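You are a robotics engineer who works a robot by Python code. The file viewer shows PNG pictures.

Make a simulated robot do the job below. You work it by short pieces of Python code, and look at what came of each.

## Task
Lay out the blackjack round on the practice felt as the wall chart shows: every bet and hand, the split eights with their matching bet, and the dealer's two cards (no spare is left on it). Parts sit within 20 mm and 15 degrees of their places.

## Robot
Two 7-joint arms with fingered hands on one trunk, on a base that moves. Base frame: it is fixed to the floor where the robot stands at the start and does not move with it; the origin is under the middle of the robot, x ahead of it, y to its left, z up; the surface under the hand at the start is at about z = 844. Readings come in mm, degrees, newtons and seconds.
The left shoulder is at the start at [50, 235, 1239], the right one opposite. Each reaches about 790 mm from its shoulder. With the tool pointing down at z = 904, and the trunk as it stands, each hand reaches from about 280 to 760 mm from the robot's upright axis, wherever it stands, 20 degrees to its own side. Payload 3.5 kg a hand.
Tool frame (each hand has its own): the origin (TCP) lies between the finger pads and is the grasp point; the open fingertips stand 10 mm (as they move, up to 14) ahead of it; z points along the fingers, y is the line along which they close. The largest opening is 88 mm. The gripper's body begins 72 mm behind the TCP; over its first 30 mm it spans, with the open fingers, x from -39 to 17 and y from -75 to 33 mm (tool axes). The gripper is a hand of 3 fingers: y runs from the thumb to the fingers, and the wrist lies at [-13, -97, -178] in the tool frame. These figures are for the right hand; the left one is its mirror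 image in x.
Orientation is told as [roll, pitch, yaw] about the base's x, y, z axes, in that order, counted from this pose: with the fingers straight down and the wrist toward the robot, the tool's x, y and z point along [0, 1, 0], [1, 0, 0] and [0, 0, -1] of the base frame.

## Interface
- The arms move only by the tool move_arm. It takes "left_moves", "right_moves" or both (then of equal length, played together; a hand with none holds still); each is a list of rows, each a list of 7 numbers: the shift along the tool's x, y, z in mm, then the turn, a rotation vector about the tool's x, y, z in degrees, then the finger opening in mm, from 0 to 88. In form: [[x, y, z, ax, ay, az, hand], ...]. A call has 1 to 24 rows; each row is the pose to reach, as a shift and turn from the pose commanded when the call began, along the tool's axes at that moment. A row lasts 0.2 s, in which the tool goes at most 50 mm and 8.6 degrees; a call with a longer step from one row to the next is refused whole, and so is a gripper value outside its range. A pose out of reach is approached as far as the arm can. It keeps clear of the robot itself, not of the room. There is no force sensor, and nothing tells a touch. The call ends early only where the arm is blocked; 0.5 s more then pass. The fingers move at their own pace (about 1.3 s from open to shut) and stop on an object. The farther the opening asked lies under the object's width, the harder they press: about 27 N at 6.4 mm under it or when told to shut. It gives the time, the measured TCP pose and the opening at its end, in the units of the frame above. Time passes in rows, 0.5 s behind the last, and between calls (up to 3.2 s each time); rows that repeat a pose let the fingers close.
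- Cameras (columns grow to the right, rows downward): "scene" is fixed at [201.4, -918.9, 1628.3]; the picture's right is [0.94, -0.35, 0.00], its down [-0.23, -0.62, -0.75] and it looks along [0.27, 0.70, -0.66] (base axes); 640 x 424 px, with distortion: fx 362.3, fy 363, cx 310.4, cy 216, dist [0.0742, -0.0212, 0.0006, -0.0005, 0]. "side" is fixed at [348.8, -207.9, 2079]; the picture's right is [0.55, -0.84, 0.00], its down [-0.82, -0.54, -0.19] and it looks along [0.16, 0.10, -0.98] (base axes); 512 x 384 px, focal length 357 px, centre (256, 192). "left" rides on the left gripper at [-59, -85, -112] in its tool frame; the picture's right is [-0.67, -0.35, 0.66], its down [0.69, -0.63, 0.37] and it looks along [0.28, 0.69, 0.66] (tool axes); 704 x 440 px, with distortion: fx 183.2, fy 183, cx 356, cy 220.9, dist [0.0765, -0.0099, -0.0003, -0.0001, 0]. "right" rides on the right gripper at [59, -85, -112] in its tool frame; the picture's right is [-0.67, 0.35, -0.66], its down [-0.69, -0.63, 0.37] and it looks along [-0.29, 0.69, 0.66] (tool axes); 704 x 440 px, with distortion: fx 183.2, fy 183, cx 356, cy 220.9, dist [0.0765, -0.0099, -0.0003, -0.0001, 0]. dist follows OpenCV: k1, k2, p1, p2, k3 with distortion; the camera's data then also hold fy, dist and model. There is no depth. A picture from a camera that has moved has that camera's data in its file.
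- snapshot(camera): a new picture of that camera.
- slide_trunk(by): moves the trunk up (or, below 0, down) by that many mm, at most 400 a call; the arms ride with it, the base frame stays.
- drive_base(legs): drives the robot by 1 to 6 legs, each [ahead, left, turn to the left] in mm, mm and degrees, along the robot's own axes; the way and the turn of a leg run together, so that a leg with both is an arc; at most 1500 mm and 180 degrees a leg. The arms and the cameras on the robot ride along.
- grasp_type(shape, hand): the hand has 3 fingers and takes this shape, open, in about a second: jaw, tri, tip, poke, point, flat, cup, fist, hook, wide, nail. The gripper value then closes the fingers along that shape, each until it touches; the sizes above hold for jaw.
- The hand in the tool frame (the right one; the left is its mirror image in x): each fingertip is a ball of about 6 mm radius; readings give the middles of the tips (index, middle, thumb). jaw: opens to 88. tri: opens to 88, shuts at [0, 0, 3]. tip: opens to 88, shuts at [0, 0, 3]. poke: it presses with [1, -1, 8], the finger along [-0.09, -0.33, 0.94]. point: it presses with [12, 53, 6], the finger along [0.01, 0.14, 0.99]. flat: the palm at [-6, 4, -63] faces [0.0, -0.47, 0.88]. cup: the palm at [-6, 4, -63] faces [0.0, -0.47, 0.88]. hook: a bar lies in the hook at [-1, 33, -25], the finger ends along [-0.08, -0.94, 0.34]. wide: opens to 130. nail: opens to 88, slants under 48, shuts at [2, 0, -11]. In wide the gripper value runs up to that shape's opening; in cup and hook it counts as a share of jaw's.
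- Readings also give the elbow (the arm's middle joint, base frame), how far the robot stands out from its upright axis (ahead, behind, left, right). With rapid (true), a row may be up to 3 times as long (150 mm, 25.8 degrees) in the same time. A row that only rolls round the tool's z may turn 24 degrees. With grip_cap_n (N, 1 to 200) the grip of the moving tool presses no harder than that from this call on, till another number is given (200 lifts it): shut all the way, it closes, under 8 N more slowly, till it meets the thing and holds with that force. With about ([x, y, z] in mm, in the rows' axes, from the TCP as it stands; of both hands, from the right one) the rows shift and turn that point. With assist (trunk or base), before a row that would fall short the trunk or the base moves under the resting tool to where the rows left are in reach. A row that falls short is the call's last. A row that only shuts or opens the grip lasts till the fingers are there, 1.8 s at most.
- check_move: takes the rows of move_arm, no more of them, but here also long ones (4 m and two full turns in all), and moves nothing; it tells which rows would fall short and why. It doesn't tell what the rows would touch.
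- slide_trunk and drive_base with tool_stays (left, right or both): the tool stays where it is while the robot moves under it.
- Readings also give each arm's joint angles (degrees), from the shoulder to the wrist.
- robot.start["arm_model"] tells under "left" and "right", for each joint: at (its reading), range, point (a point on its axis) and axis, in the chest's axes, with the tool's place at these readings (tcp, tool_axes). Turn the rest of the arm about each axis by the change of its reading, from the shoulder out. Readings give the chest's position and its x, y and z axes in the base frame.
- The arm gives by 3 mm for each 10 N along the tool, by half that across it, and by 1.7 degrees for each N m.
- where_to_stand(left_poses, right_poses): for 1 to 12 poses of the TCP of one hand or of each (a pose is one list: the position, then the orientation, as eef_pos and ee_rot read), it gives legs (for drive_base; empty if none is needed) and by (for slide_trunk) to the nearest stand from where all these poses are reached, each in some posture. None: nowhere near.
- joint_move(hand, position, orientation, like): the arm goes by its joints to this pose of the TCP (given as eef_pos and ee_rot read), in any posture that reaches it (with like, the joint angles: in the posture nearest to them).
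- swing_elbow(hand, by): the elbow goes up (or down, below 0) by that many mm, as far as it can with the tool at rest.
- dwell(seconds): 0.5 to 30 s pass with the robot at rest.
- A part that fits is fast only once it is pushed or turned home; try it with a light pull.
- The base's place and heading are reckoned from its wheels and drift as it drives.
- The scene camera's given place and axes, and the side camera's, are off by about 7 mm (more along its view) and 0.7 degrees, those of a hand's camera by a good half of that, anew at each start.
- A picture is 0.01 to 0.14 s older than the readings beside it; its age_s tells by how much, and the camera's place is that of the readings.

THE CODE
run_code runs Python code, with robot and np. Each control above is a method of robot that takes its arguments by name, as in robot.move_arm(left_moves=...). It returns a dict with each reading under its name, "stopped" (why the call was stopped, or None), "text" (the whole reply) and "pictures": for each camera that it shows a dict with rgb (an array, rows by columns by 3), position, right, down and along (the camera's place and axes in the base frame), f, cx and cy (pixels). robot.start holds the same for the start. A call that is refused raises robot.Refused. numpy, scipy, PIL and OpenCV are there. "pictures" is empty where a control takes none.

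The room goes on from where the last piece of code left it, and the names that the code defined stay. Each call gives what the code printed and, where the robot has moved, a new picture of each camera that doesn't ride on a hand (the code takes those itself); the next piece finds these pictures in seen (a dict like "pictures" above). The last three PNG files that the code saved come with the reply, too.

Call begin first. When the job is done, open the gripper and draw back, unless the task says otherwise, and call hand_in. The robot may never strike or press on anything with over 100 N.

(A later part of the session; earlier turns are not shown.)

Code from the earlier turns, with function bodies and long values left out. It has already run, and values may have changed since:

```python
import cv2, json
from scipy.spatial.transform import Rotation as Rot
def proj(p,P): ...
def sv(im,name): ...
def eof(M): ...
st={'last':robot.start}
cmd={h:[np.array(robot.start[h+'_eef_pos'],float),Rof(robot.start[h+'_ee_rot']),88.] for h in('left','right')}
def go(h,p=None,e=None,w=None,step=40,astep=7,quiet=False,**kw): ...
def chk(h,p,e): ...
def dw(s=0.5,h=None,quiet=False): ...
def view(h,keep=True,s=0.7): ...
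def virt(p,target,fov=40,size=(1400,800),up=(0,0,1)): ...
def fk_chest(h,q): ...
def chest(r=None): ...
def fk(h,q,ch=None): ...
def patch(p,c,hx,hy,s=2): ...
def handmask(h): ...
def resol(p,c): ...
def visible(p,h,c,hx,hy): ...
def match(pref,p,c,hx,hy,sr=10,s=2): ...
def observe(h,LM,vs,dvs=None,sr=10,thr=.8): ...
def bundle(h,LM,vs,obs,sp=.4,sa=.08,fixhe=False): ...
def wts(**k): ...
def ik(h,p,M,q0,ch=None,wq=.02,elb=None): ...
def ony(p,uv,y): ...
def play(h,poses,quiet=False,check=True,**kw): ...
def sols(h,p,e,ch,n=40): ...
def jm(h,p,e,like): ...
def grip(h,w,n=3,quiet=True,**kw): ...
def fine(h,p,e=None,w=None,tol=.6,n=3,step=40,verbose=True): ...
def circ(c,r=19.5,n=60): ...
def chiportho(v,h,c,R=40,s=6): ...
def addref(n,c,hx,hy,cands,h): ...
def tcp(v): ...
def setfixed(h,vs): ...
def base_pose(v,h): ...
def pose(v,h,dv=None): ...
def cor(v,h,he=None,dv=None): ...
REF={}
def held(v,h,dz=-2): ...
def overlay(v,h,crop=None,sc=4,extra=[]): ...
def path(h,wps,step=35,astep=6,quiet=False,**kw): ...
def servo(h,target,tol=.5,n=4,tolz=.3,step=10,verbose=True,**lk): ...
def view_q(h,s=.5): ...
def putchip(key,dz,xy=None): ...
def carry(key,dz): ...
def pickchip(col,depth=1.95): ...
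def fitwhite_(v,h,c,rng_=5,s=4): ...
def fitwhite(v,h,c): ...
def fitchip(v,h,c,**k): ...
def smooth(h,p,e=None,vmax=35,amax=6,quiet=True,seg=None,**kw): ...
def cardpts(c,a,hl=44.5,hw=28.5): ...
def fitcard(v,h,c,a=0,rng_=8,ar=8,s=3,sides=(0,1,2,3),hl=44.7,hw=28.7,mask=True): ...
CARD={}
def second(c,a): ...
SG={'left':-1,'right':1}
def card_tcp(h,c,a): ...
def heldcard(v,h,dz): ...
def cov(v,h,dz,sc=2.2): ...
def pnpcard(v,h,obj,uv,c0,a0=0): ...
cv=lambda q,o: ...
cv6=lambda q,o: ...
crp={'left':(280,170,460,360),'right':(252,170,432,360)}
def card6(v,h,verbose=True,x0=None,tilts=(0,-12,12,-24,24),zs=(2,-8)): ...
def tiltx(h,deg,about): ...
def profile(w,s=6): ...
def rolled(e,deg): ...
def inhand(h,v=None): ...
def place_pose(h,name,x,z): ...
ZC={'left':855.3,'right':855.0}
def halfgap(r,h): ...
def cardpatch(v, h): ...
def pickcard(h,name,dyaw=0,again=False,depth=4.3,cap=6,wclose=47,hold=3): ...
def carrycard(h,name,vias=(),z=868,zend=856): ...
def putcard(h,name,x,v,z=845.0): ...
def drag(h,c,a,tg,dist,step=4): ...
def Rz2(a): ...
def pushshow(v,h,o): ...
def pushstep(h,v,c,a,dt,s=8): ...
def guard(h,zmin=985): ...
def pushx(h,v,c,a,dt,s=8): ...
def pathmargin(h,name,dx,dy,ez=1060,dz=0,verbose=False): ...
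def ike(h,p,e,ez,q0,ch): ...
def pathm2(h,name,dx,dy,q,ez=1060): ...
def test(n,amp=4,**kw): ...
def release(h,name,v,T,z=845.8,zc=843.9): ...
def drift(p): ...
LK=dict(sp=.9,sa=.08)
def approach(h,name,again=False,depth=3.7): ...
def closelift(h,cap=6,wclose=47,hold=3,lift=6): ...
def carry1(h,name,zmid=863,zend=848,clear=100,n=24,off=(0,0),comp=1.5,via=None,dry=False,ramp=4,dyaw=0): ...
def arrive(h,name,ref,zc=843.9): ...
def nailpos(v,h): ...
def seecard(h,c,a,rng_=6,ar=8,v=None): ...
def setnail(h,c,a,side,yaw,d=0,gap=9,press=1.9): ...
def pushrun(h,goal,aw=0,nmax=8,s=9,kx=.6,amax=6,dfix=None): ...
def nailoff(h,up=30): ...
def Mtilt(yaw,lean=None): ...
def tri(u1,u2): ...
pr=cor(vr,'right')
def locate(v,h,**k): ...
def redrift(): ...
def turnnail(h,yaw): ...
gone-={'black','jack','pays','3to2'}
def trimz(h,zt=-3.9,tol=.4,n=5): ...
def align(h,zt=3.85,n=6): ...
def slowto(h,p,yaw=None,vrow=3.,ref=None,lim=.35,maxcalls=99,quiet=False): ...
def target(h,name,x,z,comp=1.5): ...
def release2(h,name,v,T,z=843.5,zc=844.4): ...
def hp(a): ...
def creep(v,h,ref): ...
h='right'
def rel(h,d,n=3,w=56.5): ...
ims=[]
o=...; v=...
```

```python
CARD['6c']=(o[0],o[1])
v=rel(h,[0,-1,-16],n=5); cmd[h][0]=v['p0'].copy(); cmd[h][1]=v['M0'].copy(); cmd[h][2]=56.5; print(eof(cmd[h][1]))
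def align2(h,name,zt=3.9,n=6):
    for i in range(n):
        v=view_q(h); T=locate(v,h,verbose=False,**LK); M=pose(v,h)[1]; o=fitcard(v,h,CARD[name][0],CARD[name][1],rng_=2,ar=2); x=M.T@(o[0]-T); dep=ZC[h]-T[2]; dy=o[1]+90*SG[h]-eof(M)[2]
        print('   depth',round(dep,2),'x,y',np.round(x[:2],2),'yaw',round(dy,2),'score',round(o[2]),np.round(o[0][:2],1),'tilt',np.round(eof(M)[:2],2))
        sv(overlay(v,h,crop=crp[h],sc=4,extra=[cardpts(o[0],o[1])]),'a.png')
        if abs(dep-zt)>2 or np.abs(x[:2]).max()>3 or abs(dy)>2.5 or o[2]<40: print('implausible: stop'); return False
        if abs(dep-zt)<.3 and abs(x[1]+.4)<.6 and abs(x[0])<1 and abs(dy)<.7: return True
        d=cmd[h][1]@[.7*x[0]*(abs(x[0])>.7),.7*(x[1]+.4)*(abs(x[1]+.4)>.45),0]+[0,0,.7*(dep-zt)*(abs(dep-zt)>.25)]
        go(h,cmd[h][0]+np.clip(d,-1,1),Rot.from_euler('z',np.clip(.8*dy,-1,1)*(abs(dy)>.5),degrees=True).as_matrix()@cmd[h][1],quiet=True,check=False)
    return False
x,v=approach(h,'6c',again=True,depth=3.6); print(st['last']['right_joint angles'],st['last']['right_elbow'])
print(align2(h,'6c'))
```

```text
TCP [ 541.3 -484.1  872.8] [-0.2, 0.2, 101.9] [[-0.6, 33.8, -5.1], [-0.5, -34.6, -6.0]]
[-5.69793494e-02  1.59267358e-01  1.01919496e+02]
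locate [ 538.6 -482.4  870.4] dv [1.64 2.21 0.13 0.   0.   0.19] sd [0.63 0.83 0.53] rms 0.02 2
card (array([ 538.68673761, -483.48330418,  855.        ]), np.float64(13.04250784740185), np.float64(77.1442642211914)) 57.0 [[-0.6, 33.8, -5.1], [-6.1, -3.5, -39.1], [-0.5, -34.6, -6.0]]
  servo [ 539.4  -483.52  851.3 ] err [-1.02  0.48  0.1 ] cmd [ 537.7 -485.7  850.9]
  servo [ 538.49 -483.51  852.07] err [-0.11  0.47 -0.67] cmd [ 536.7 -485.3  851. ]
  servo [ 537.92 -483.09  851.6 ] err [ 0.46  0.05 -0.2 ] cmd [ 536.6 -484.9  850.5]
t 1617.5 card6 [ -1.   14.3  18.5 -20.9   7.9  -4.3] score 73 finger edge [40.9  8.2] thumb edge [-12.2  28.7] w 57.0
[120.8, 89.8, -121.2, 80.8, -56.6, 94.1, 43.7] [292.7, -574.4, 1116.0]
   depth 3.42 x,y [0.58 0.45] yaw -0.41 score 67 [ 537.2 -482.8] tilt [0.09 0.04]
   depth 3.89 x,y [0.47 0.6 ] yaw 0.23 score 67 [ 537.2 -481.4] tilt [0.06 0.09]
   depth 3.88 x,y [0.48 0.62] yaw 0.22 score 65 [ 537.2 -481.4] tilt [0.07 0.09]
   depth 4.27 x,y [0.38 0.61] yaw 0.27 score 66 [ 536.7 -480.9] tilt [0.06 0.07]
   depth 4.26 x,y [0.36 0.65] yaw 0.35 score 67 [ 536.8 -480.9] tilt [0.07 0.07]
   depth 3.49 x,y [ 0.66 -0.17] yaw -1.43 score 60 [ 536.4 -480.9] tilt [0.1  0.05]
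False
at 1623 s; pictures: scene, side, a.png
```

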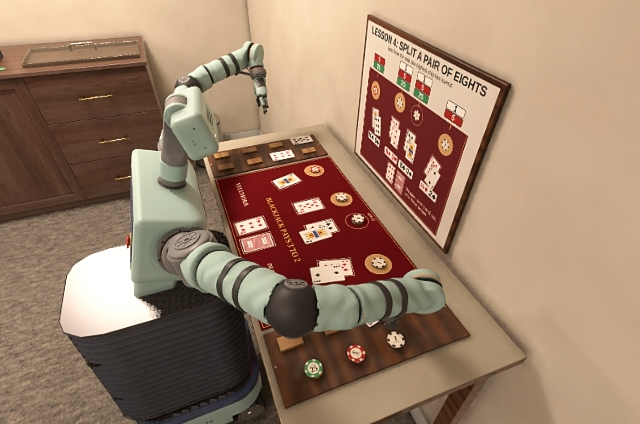

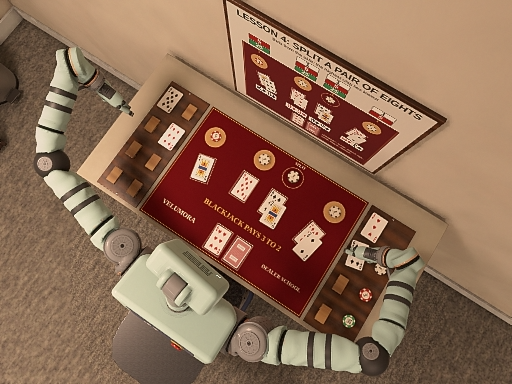

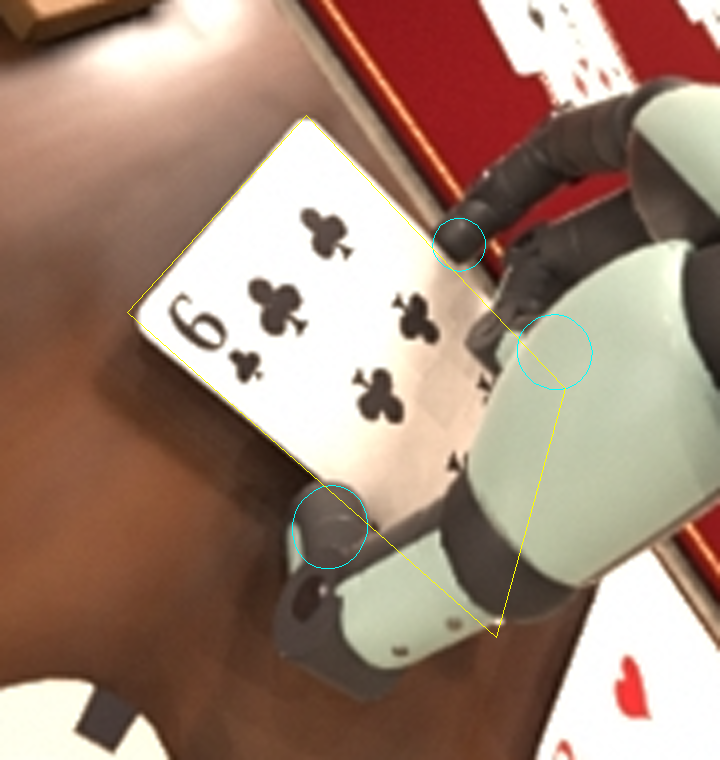

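```python
CARD['6c']=(np.array([536.6,-480.7,855.]),13.3)
go(h,cmd[h][0]+cmd[h][1]@[0,-.6,0],Rot.from_euler('z',1,degrees=True).as_matrix()@cmd[h][1],quiet=True,check=False)
def align2(h,name,zt=3.9,n=6,y0=.9):
    for i in range(n):
        v=view_q(h); T=locate(v,h,verbose=False,**LK); M=pose(v,h)[1]; o=fitcard(v,h,CARD[name][0],CARD[name][1],rng_=4,ar=2); x=M.T@(o[0]-T); dep=ZC[h]-T[2]; dy=o[1]+90*SG[h]-eof(M)[2]
        print('   depth',round(dep,2),'x,y',np.round(x[:2],2),'yaw',round(dy,2),'score',round(o[2]),np.round(o[0][:2],1),'tilt',np.round(eof(M)[:2],2))
        sv(overlay(v,h,crop=crp[h],sc=4,extra=[cardpts(o[0],o[1])]),'a.png')
        if abs(dep-zt)>2 or np.abs(x[:2]).max()>3 or abs(dy)>2.5 or o[2]<40: print('implausible: stop'); return False
        if abs(dep-zt)<.3 and abs(x[1]-y0)<.7 and abs(x[0])<1 and abs(dy)<.7: return True
        if i==n-1: return False
        d=cmd[h][1]@[.7*x[0]*(abs(x[0])>.7),.7*(x[1]-y0)*(abs(x[1]-y0)>.55),0]+[0,0,.7*(dep-zt)*(abs(dep-zt)>.25)]
        go(h,cmd[h][0]+np.clip(d,-1,1),Rot.from_euler('z',np.clip(.8*dy,-1,1)*(abs(dy)>.5),degrees=True).as_matrix()@cmd[h][1],quiet=True,check=False)
print(align2(h,'6c',n=4))
v=view_q(h); locate(v,h,**LK)
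for z in (854,854.5,855,855.5,856): o=fitcard(v,h,np.r_[CARD['6c'][0][:2],z],13.3,rng_=2,ar=2); print(z,np.round(o[0],1),round(o[1],1),round(o[2],1))
```

```text
depth 4.35 x,y [0.51 0.31] yaw 0.0 score 66 [ 536.  -479.2] tilt [-0.01 -0.3 ]
   depth 3.87 x,y [0.45 0.22] yaw -0.04 score 63 [ 536.3 -480.6] tilt [ 0.05 -0.35]
True
locate [ 536.7 -480.7  851.1] dv [1.29 2.16 0.73 0.01 0.02 0.19] sd [0.68 0.94 0.57] rms 0.02 1
854 [ 536.2 -480.6  854. ] 12.0 59.7
854.5 [ 536.2 -480.6  854.5] 12.5 62.7
855 [ 536.3 -480.6  855. ] 13.2 62.6
855.5 [ 536.3 -480.9  855.5] 13.1 64.4
856 [ 536.3 -481.3  856. ] 13.1 65.9
at 1625 s; pictures: scene, side, a.png
```

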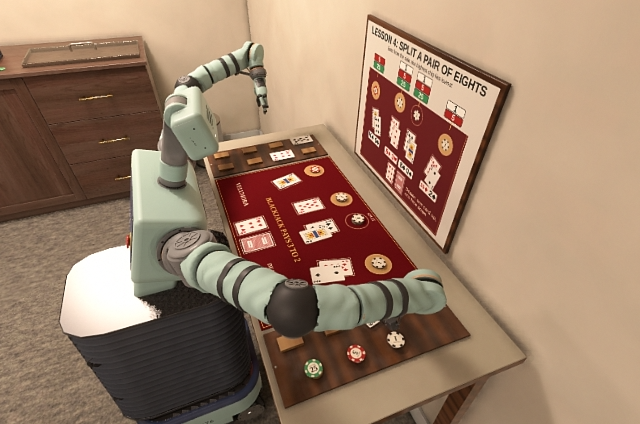

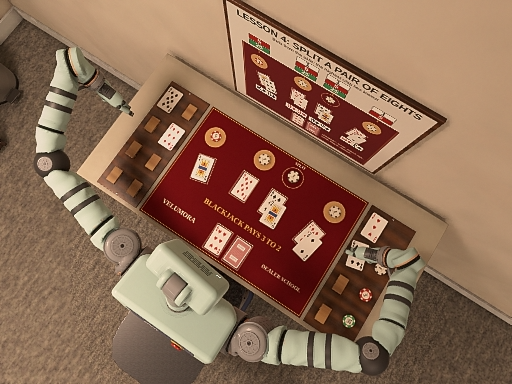

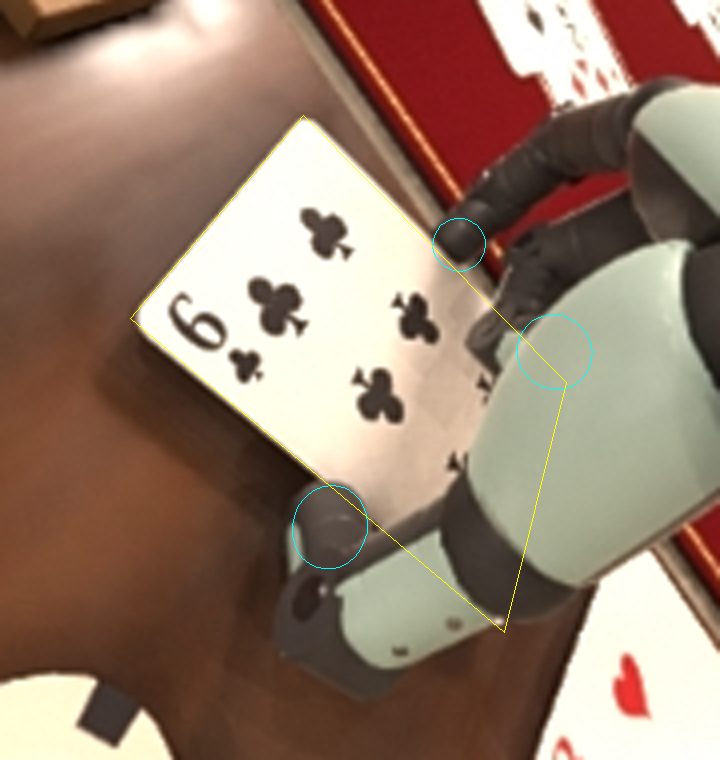

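```python
def cardview(p,c,a,x0=-41,x1=2,s=4):
    X,Y=np.meshgrid(np.arange(x0,x1,1/s),np.arange(-26,26,1/s)); P=np.stack([X,Y],-1)@Rz2(a).T+c[:2]; P=np.concatenate([P,np.full(X.shape+(1,),c[2])],-1)
    uv=proj(p,P).astype(np.float32); return cv2.remap(p['rgb'][...,1].astype(np.float32),uv[...,0],uv[...,1],cv2.INTER_CUBIC)
def pipscale(v,h,c,a,refs):
    cur=cardview(cor(v,h),c,a); out=[]; ims=[hp(cur)]
    for p,c0,a0 in refs:
        rf=cardview(p,c0,a0); Wm=np.eye(2,3,dtype=np.float32); ims.append(hp(rf))
        cc,Wm=cv2.findTransformECC(hp(rf),hp(cur),Wm,cv2.MOTION_AFFINE,(3,200,1e-6),None,7)
        H=cor(v,h)['position'][2]-c[2]; sx,sy=np.linalg.norm(Wm[:,0]),np.linalg.norm(Wm[:,1])
        print('cc',round(cc,3),'scale',round(sx,4),round(sy,4),'-> height',round(c[2]+H*(1-1/sx),2),round(c[2]+H*(1-1/sy),2),'resol',round(resol(p,c0),2))
    sv((np.hstack(ims)*400).clip(0,255).astype(np.uint8)[...,None].repeat(3,2),'b.png')
c0=np.array([539.76,-489.36,855]); refs=[(REF[n][3],c0,5.16) for n in ('6c','6ca','6cb')]+[(pr,c0,5.16)]
pipscale(v,h,np.array([536.3,-480.6,855]),13.2,refs)
```

```text
cc 0.985 scale 1.0021 1.0199 -> height 855.23 857.12 resol 0.79
cc 0.985 scale 1.0021 1.0199 -> height 855.23 857.12 resol 0.79
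cc 0.985 scale 1.0021 1.0199 -> height 855.23 857.12 resol 0.79
cc 0.96 scale 1.0058 1.0243 -> height 855.63 857.57 resol 0.6
at 1625 s; pictures: b.png
```

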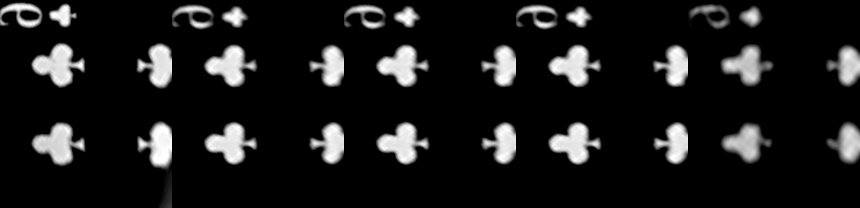

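```python
go(h,cmd[h][0]+cmd[h][1]@[0,.5,0]+[0,0,7],step=1.5,quiet=True,check=False); go(h,cmd[h][0]+[0,0,14],step=4,quiet=True,check=False)
grip(h,50,n=2); grip(h,57.6,n=3)
v=view_q(h); locate(v,h,**LK); o=fitcard(v,h,CARD['6c'][0],CARD['6c'][1],rng_=4,ar=4); print(o); CARD['6c']=(o[0],o[1])
pipscale(v,h,o[0],o[1],refs[::3])
sv(overlay(v,h,crop=(252,170,452,370),sc=4,extra=[cardpts(o[0],o[1])]),'a.png')
```

```text
grip 50 -> 49.6 [[0.1, 30.9, -10.4], [-8.1, -3.5, -39.1], [0.4, -30.4, -10.5]] [ 535.7 -481.9  869.4]
grip 57.6 -> 57.9 [[-0.6, 34.7, -5.0], [-8.1, -3.5, -39.1], [-0.3, -34.9, -6.2]] [ 535.7 -481.9  869.4]
locate [ 537.  -479.8  871. ] dv [1.07 2.4  1.02 0.02 0.02 0.2 ] sd [0.61 0.87 0.6 ] rms 0.03 2
(array([ 536.09297647, -480.53891203,  855.        ]), np.float64(12.206661465293966), np.float64(81.51704406738281))
cc 0.99 scale 1.0001 1.0024 -> height 855.01 855.3 resol 0.79
cc 0.967 scale 1.0047 1.0066 -> height 855.61 855.84 resol 0.6
at 1631 s; pictures: scene, side, b.png, a.png
```

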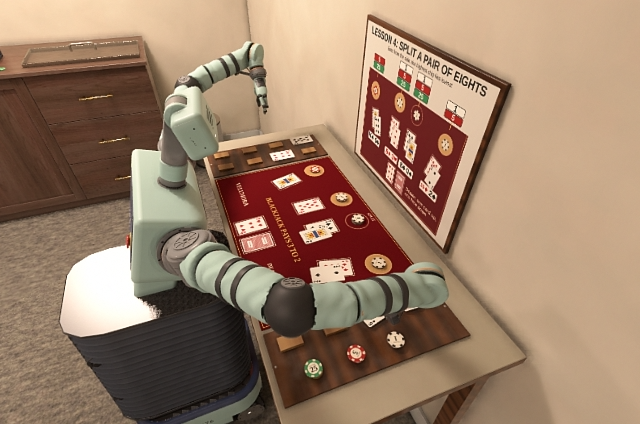

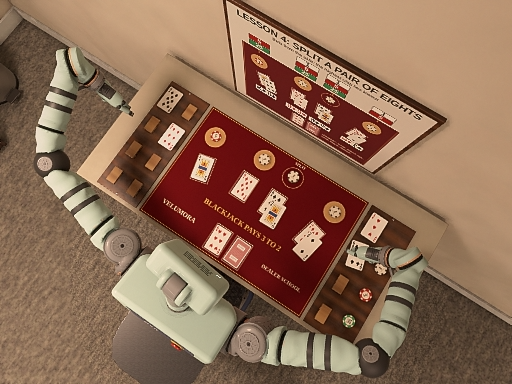

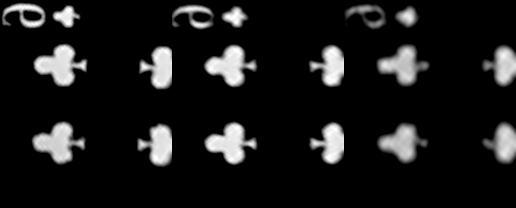

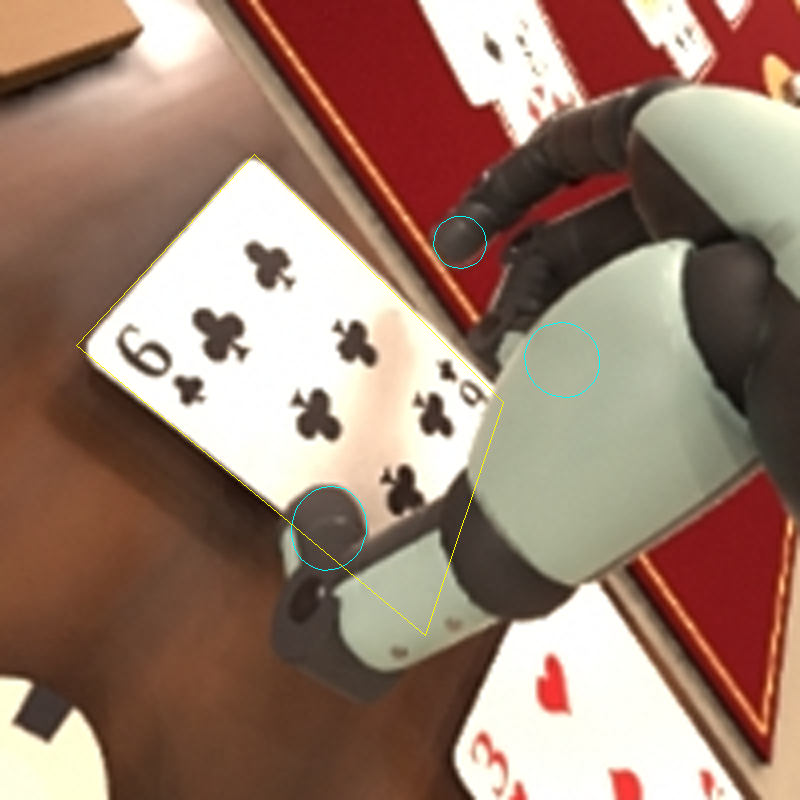

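```python
def relcard(h,name,ref):
    v=view_q(h); T=locate(v,h,verbose=False,**LK); M=pose(v,h)[1]; c,a=CARD[name]
    o=fitcard(v,h,c,a,rng_=2,ar=2); p=cor(v,h); H=p['position'][2]-c[2]
    Wm=np.eye(2,3,dtype=np.float32); cc,Wm=cv2.findTransformECC(hp(cardview(*ref)),hp(cardview(p,o[0],o[1])),Wm,cv2.MOTION_AFFINE,(3,200,1e-6),None,7)
    sx,sy=np.linalg.norm(Wm[:,0]),np.linalg.norm(Wm[:,1]); dz=np.clip(H*(1-1/((sx*2+sy)/3)),-1.2,1.2)*.6
    o2=fitcard(v,h,o[0]+[0,0,dz],o[1],rng_=0,ar=0); x=M.T@(o2[0]-T); dy=o2[1]+90*SG[h]-eof(M)[2]
    print('   card in hand',np.round(x,2),'yaw',round(dy,2),'locate depth',round(c[2]-T[2],2),'scales',round(sx,4),round(sy,4),'cc',round(cc,3),'score',round(o2[2]),np.round(o[0][:2],1))
    sv(overlay(v,h,crop=crp[h],sc=4,extra=[cardpts(o2[0],o2[1])]),'a.png'); st['v']=v
    assert cc>.9 and o2[2]>40 and np.abs(x[:2]).max()<4 and abs(dy)<3,'implausible'
    return x,dy,sy/sx
def stage(h,name,ref,zt,n=4,tolz=.6,y0=-.1,lat=True):
    for i in range(n):
        x,dy,k=relcard(h,name,ref); e=x-[0,y0,zt]
        if not lat: e[:2]=0; dy=0
        if (abs(e[0])<.8 and abs(e[1])<.45 and abs(e[2])<tolz and abs(dy)<.6) or i==n-1: return x,k
        g=np.array([.75*(abs(e[0])>.5),.75*(abs(e[1])>.3),(1 if abs(e[2])>2 else .7)*(abs(e[2])>tolz*.7)])
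        d=np.clip(e*g,[-2,-2,-2],[2,2,9.5]); M=cmd[h][1]
        go(h,cmd[h][0]+M@d,Rot.from_euler('z',np.clip(.8*dy,-1.5,1.5)*(abs(dy)>.4),degrees=True).as_matrix()@M,step=2.5,quiet=True,check=False)
ref6=refs[0]
go(h,cmd[h][0],[0,0,eof(cmd[h][1])[2]],quiet=True)
stage(h,'6c',ref6,6,n=4,tolz=1)
stage(h,'6c',ref6,.5,n=5,tolz=.8)
x,k=stage(h,'6c',ref6,-3.9,n=4,tolz=.3,lat=False); print(x,k)
```

```text
card in hand [ 0.79 -0.07 15.92] yaw 0.19 locate depth -15.96 scales 0.9995 1.0022 cc 0.99 score 82 [ 536.  -480.4]
   card in hand [-0.36  0.32  7.34] yaw 0.21 locate depth -7.86 scales 1.0074 1.0067 cc 0.991 score 75 [ 536.6 -480. ]
   card in hand [-0.21  0.27  6.37] yaw 0.11 locate depth -6.6 scales 1.0027 1.0042 cc 0.989 score 74 [ 536.4 -480.2]
   card in hand [0.1  0.55 6.39] yaw 0.88 locate depth -6.61 scales 1.0029 1.0036 cc 0.989 score 74 [ 536.3 -479.9]
   card in hand [-0.48 -0.11  0.01] yaw -0.89 locate depth -0.19 scales 1.0017 1.0047 cc 0.988 score 67 [ 536.3 -479.7]
   card in hand [-0.13 -0.21 -0.07] yaw -0.48 locate depth -0.09 scales 1.0016 1.0041 cc 0.986 score 69 [ 536.2 -479.7]
   card in hand [-0.38  0.22 -0.12] yaw 0.33 locate depth -0.09 scales 1.0025 1.0044 cc 0.984 score 69 [ 536.4 -479.7]
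   card in hand [-0.92 -0.43 -3.  ] yaw 0.26 locate depth 2.83 scales 1.0022 1.0033 cc 0.985 score 68 [ 535.9 -478.7]
   card in hand [-0.73 -0.21 -4.06] yaw 0.51 locate depth 3.88 scales 1.0027 1.0029 cc 0.983 score 68 [ 535.8 -478.3]
[-0.73414654 -0.21121177 -4.05931717] 1.0001591
at 1641 s; pictures: scene, side, a.png
```

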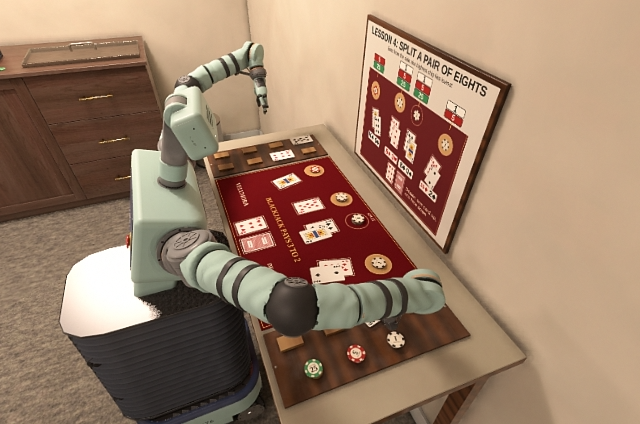

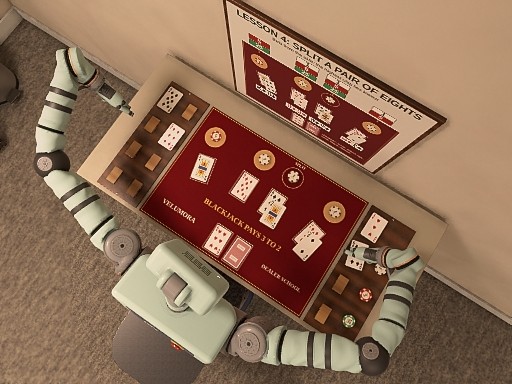

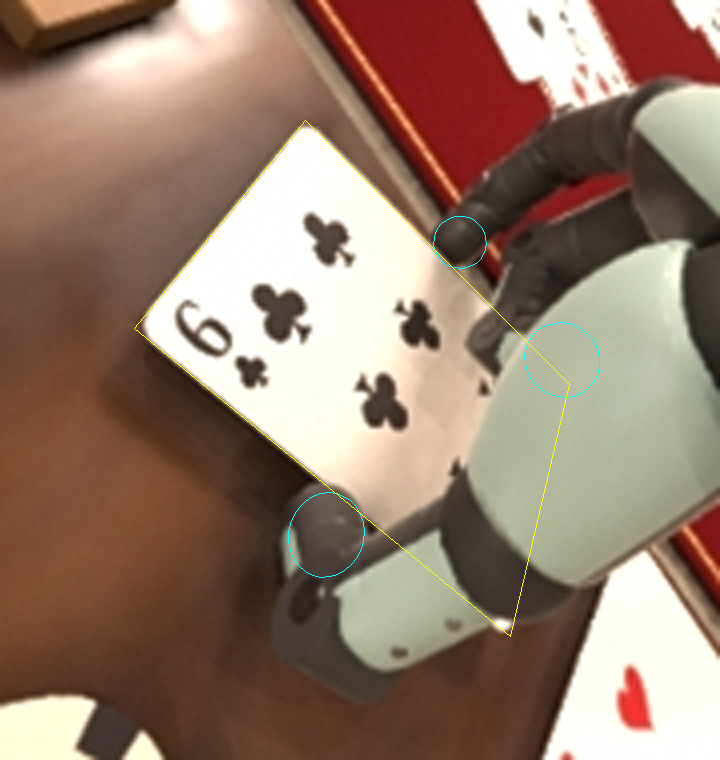

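```python
x=closelift(h)
ref=cardpatch(st['v'],h); dw(1.5,quiet=True); v=view_q(h); creep(v,h,ref); print(v['tips'].tolist())
```

```text
grip 47 -> 49.4 [[-0.4, 29.7, -9.5], [-8.1, -2.6, -44.7], [-0.1, -29.8, -10.0]] [ 535.1 -480.2  850.8]
t 1642.2 card6 [-0.7  0.9 -2.6 -1.8  1.   0.1] score 57 finger edge [29.4 -3.5] thumb edge [-27.6  -1.7] w 49.4
halfgap 29.75 w 49.4
t 1644.0 card6 [-0.3 -1.6 -6.1  1.4  1.2 -0.3] score 56 finger edge [26.9 -5.4] thumb edge [-30.   -6.8] w 49.6
lifted [ 535.64525752 -479.17353063  857.48350212]
  t 1644.0 slip mm [-0.029999999329447746, -0.7300000190734863] cc 0.993 w 49.6 [[-0.4, 29.7, -9.5], [-0.1, -29.8, -10.0]]
  t 1646.0 slip mm [0.009999999776482582, 0.009999999776482582] cc 1.0 w 49.6 [[-0.4, 29.7, -9.5], [-0.1, -29.8, -10.0]]
[[-0.4, 29.7, -9.5], [-8.1, -2.6, -45.4], [-0.1, -29.8, -10.0]]
at 1646 s; pictures: scene, side, a.png
```

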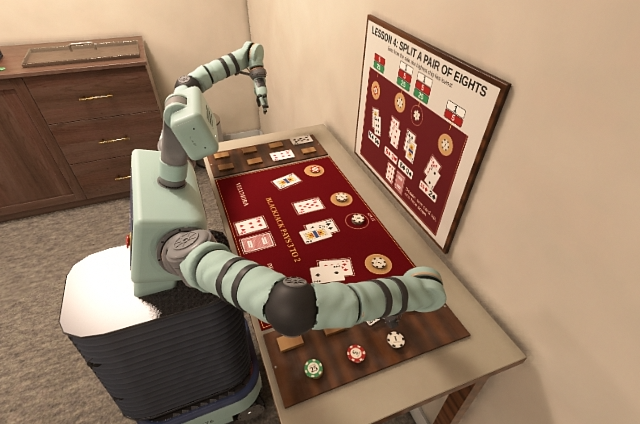

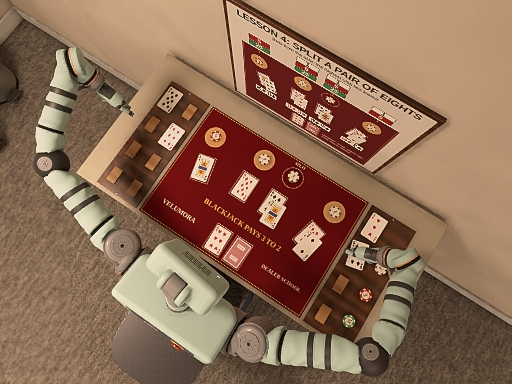

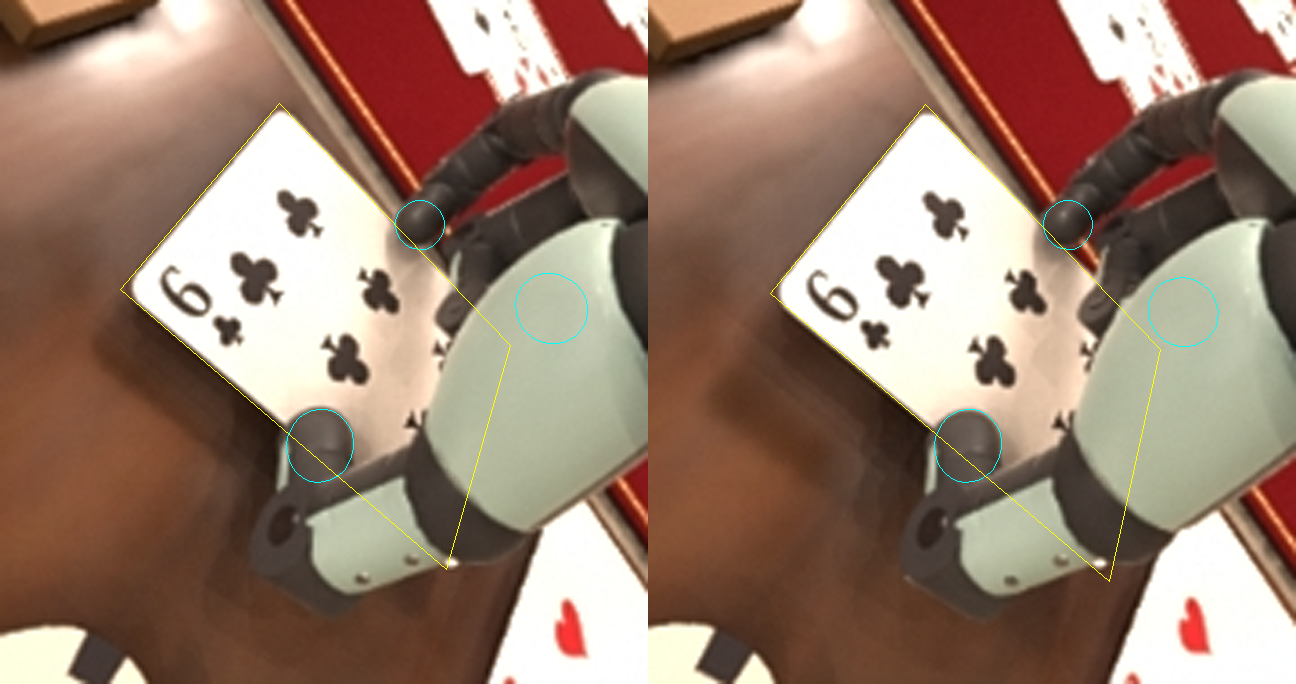

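```python
st['holding']=True; ref=cardpatch(v,h); P0=cmd[h][0].copy()
T,yaw=target(h,'6c',[-.5,-.7,-4.5,0,0,0],849.5,comp=1.0); print(T,yaw,chk(h,T-drift(T)[:3],[0,0,yaw])[:60])
ok=slowto(h,P0+[0,0,4],ref=ref,lim=.5) and slowto(h,[528,-405,860],ref=ref,lim=.5) and slowto(h,[512,-250,852],100,ref=ref,lim=.6)
print(ok); sv(overlay(st['v'],h,crop=crp[h],sc=4),'a.png')
```

```text
[479.33505184 106.2072282  849.5       ] 104 every row is in reach
right fingertips at the last pose, as 
[ 535. -481.  861.] q [ 123.   90. -123.   82.  -56.   95.   44.] elb 1121 chest z 1018.0
  t 1648.0 slip mm [-0.009999999776482582, -0.0] cc 0.999 w 49.6 [[-0.4, 29.7, -9.5], [-0.1, -29.8, -10.0]]
[ 532. -443.  860.] q [ 124.   90. -121.   88.  -55.   89.   52.] elb 1126 chest z 1018.0
  t 1652.0 slip mm [-0.029999999329447746, 0.03999999910593033] cc 0.999 w 49.6 [[-0.4, 29.7, -9.5], [-0.1, -29.8, -10.0]]
[ 528. -405.  860.] q [ 124.   89. -119.   94.  -54.   82.   60.] elb 1126 chest z 1018.0
  t 1655.9 slip mm [-0.029999999329447746, 0.05999999865889549] cc 0.999 w 49.6 [[-0.4, 29.7, -9.5], [-0.1, -29.8, -10.0]]
[ 523. -353.  857.] q [ 128.   86. -120.  102.  -51.   73.   71.] elb 1136 chest z 1016.9
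  t 1660.8 slip mm [-0.05000000074505806, 0.07000000029802322] cc 0.999 w 49.6 [[-0.4, 29.7, -9.5], [-0.1, -29.8, -10.0]]
[ 517. -302.  855.] q [ 128.   82. -118.  107.  -49.   64.   82.] elb 1137 chest z 1017.0
  t 1666.0 slip mm [-0.05000000074505806, 0.09000000357627869] cc 0.998 w 49.6 [[-0.4, 29.7, -9.5], [-0.1, -29.8, -10.0]]
[ 512. -250.  852.] q [ 128.   77. -116.  110.  -47.   55.   92.] elb 1141 chest z 1016.9
  t 1670.8 slip mm [-0.07000000029802322, 0.10999999940395355] cc 0.998 w 49.6 [[-0.4, 29.7, -9.5], [-0.1, -29.8, -10.0]]
True
at 1671 s; pictures: scene, side, a.png
```

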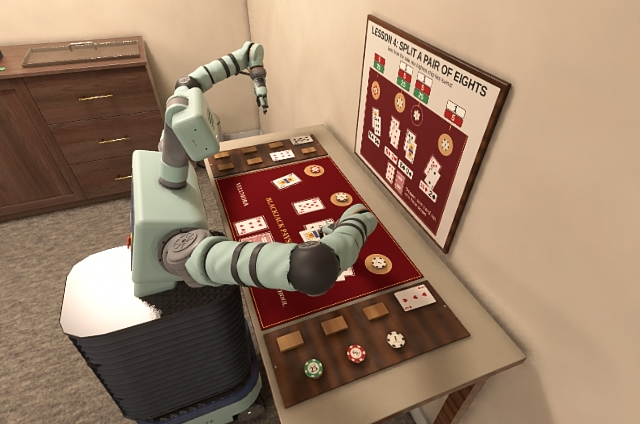

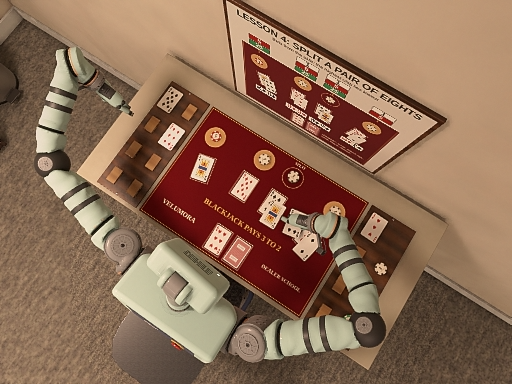

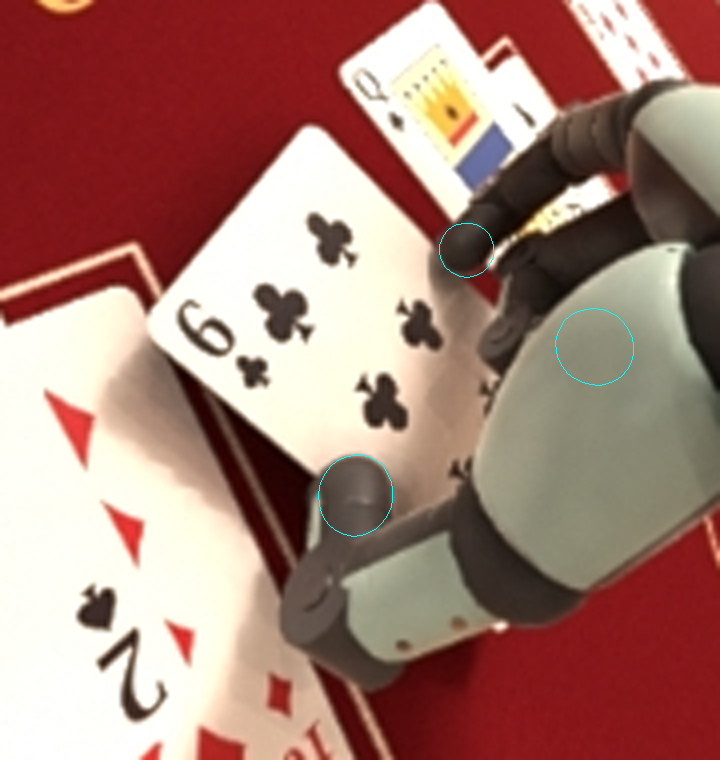

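```python
ok=slowto(h,[488,30,852],103,ref=ref,lim=.7) and slowto(h,T-drift(T)[:3],yaw,ref=ref,lim=.9)
print(ok); v=arrive(h,'6c',ref,zc=844.4)
```

```text
[ 507. -194.  852.] q [ 129.   68. -115.  111.  -46.   48.  100.] elb 1155 chest z 1020.6
  t 1675.8 slip mm [-0.09000000357627869, 0.10999999940395355] cc 0.997 w 49.6 [[-0.4, 29.7, -9.5], [-0.1, -29.8, -10.0]]
[ 502. -138.  852.] q [ 130.   59. -114.  110.  -44.   43.  108.] elb 1157 chest z 1020.6
  t 1681.0 slip mm [-0.10000000149011612, 0.11999999731779099] cc 0.997 w 49.6 [[-0.4, 29.7, -9.5], [-0.1, -29.8, -10.0]]
[498. -82. 852.] q [ 131.   50. -112.  106.  -43.   38.  114.] elb 1164 chest z 1020.6
  t 1686.1 slip mm [-0.10999999940395355, 0.11999999731779099] cc 0.994 w 49.6 [[-0.4, 29.7, -9.5], [-0.1, -29.8, -10.0]]
[493. -26. 852.] q [ 132.   41. -110.  101.  -41.   36.  119.] elb 1163 chest z 1019.8
  t 1691.5 slip mm [-0.11999999731779099, 0.12999999523162842] cc 0.995 w 49.6 [[-0.4, 29.7, -9.5], [-0.1, -29.8, -10.0]]
[488.  30. 852.] q [ 133.   31. -108.   93.  -40.   37.  121.] elb 1158 chest z 1019.8
  t 1697.3 slip mm [-0.12999999523162842, 0.14000000059604645] cc 0.995 w 49.6 [[-0.4, 29.7, -9.5], [-0.1, -29.8, -10.0]]
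[484.  67. 851.] q [ 133.   25. -107.   88.  -39.   38.  122.] elb 1152 chest z 1019.8
  t 1701.1 slip mm [-0.12999999523162842, 0.15000000596046448] cc 0.992 w 49.6 [[-0.4, 29.7, -9.5], [-0.1, -29.8, -10.0]]
[481. 105. 850.] q [ 133.   18. -106.   80.  -38.   40.  122.] elb 1136 chest z 1019.2
  t 1705.3 slip mm [-0.14000000059604645, 0.15000000596046448] cc 0.993 w 49.6 [[-0.4, 29.7, -9.5], [-0.1, -29.8, -10.0]]
True
  t 1705.8 slip mm [-0.14000000059604645, 0.15000000596046448] cc 0.991 w 49.6 [[-0.4, 29.7, -9.5], [-0.1, -29.8, -10.0]]
locate [478.  105.8 851.6] dv [-1.59  1.14  0.18  0.    0.    0.22] sd [0.3  0.26 0.37] rms 0.0 2
t 1705.8 card6 [ 0.2 -1.3 -4.2  0.3  4.1  0.5] score 49 finger edge [27.2 -4.1] thumb edge [-29.8  -4.4] w 49.6
at 1706 s; pictures: scene, side, b.png
```

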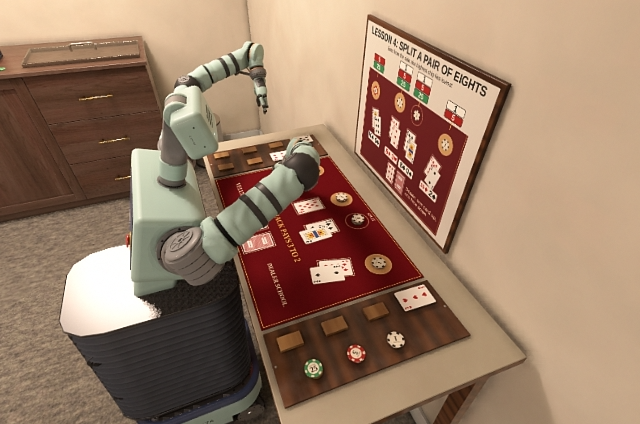

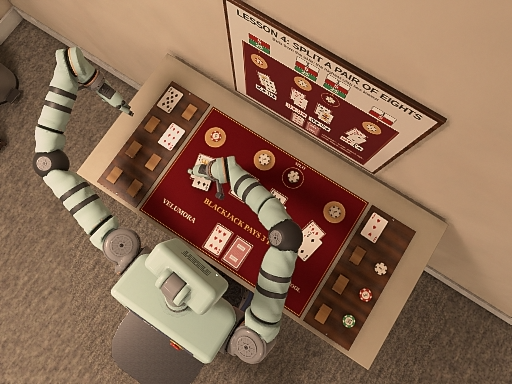

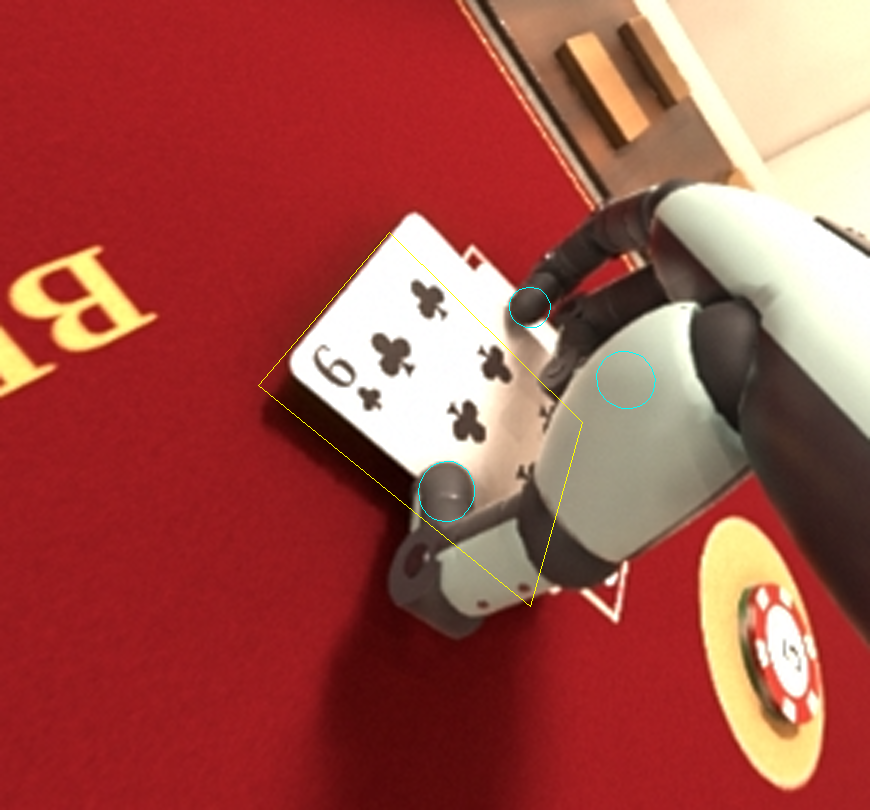

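```python
v=release2(h,'6c',v,T+[.5,1,0],z=844.3)
```

```text
locate [479.3 107.4 844.7] dv [-1.35  1.74  0.47  0.01  0.01  0.21] sd [0.3  0.25 0.36] rms 0.02 2
grip 56.5 -> 56.9 [[-0.7, 34.4, -6.0], [-7.9, -2.9, -40.2], [0.7, -34.4, -6.6]] [481.  106.6 845.6]
locate [477.9 107.8 883.3] dv [-1.58  2.38 -0.8   0.01 -0.02  0.18] sd [0.13 0.1  0.33] rms 0.09 3
6c lies at [479.8 108.7] 12.7 error [-0.4  4. ] -1.3 score 85
at 1712 s; pictures: scene, side, b.png
```

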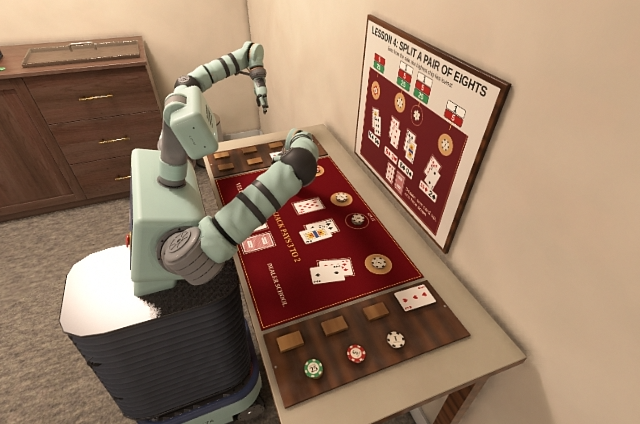

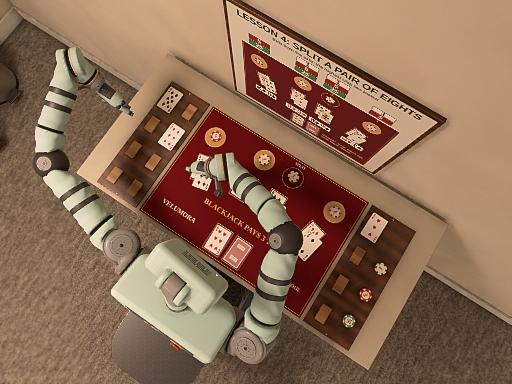

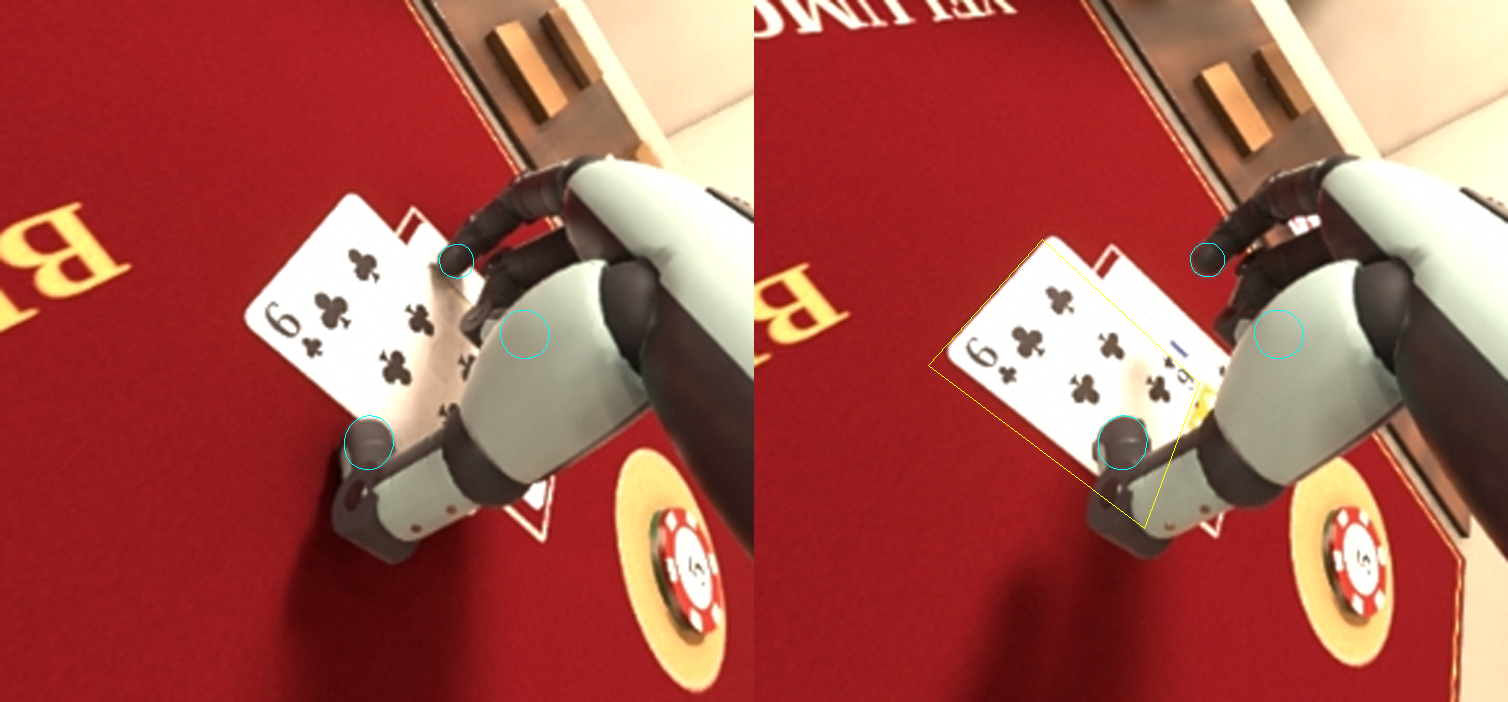

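```python
smooth(h,cmd[h][0]+[5,-10,35],vmax=25)
smooth(h,[560,-250,920],[0,0,95],vmax=35)
smooth(h,[645,-483,892],[0,0,88.6],vmax=30,quiet=False)
grip(h,50,n=2); grip(h,57.6,n=3)
print(chk(h,[500,-46,846],[0,0,90])[:100])
gone-={'3h'}
v=view_q(h); locate(v,h,**LK); c,a=CARD['3h']; o=fitcard(v,h,c,a,rng_=4,ar=4); print(o,CARD['3h'])
refs3=[(REF[n][3],c.copy(),a) for n in ('3h','3hb')]; vh=v; oh=o
pipscale(v,h,o[0],o[1],refs3)
sv(overlay(v,h,crop=(192,150,452,400),sc=3.4,extra=[cardpts(o[0],o[1])]),'a.png')
```

```text
right [644.4, -483.7, 890.9] [-0.1, -0.2, 88.6] w 56.8 q [115.1, 71.4, -115.9, 47.4, -52.1, 104.1, 46.5] elbow [371.1, -519.0, 1102.6]
grip 50 -> 54.4 [[0.7, 30.4, -7.0], [-7.6, -3.0, -43.4], [-0.9, -31.0, -6.7]] [ 644.4 -483.7  890.8]
grip 57.6 -> 57.8 [[-0.7, 34.2, -5.2], [-8.5, -3.4, -40.1], [0.6, -35.5, -4.3]] [ 644.4 -483.7  890.8]
every row is in reach
right fingertips at the last pose, as now bent (base frame): [[499.0, -12.0, 8
locate [ 645.1 -481.7  891.6] dv [1.12 2.3  0.8  0.03 0.02 0.19] sd [0.59 0.92 0.65] rms 0.02 1
(array([ 648.11136389, -482.32080619,  855.        ]), np.float64(-1.376616019815239), np.float64(99.4653549194336)) (array([ 647.62084363, -481.1333872 ,  855.        ]), np.float64(-1.4017974456696007))
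cc 0.978 scale 1.0169 1.0074 -> height 857.48 856.09 resol 0.44
cc 0.978 scale 1.0169 1.0074 -> height 857.48 856.09 resol 0.44
at 1728 s; pictures: scene, side, b.png, a.png
```

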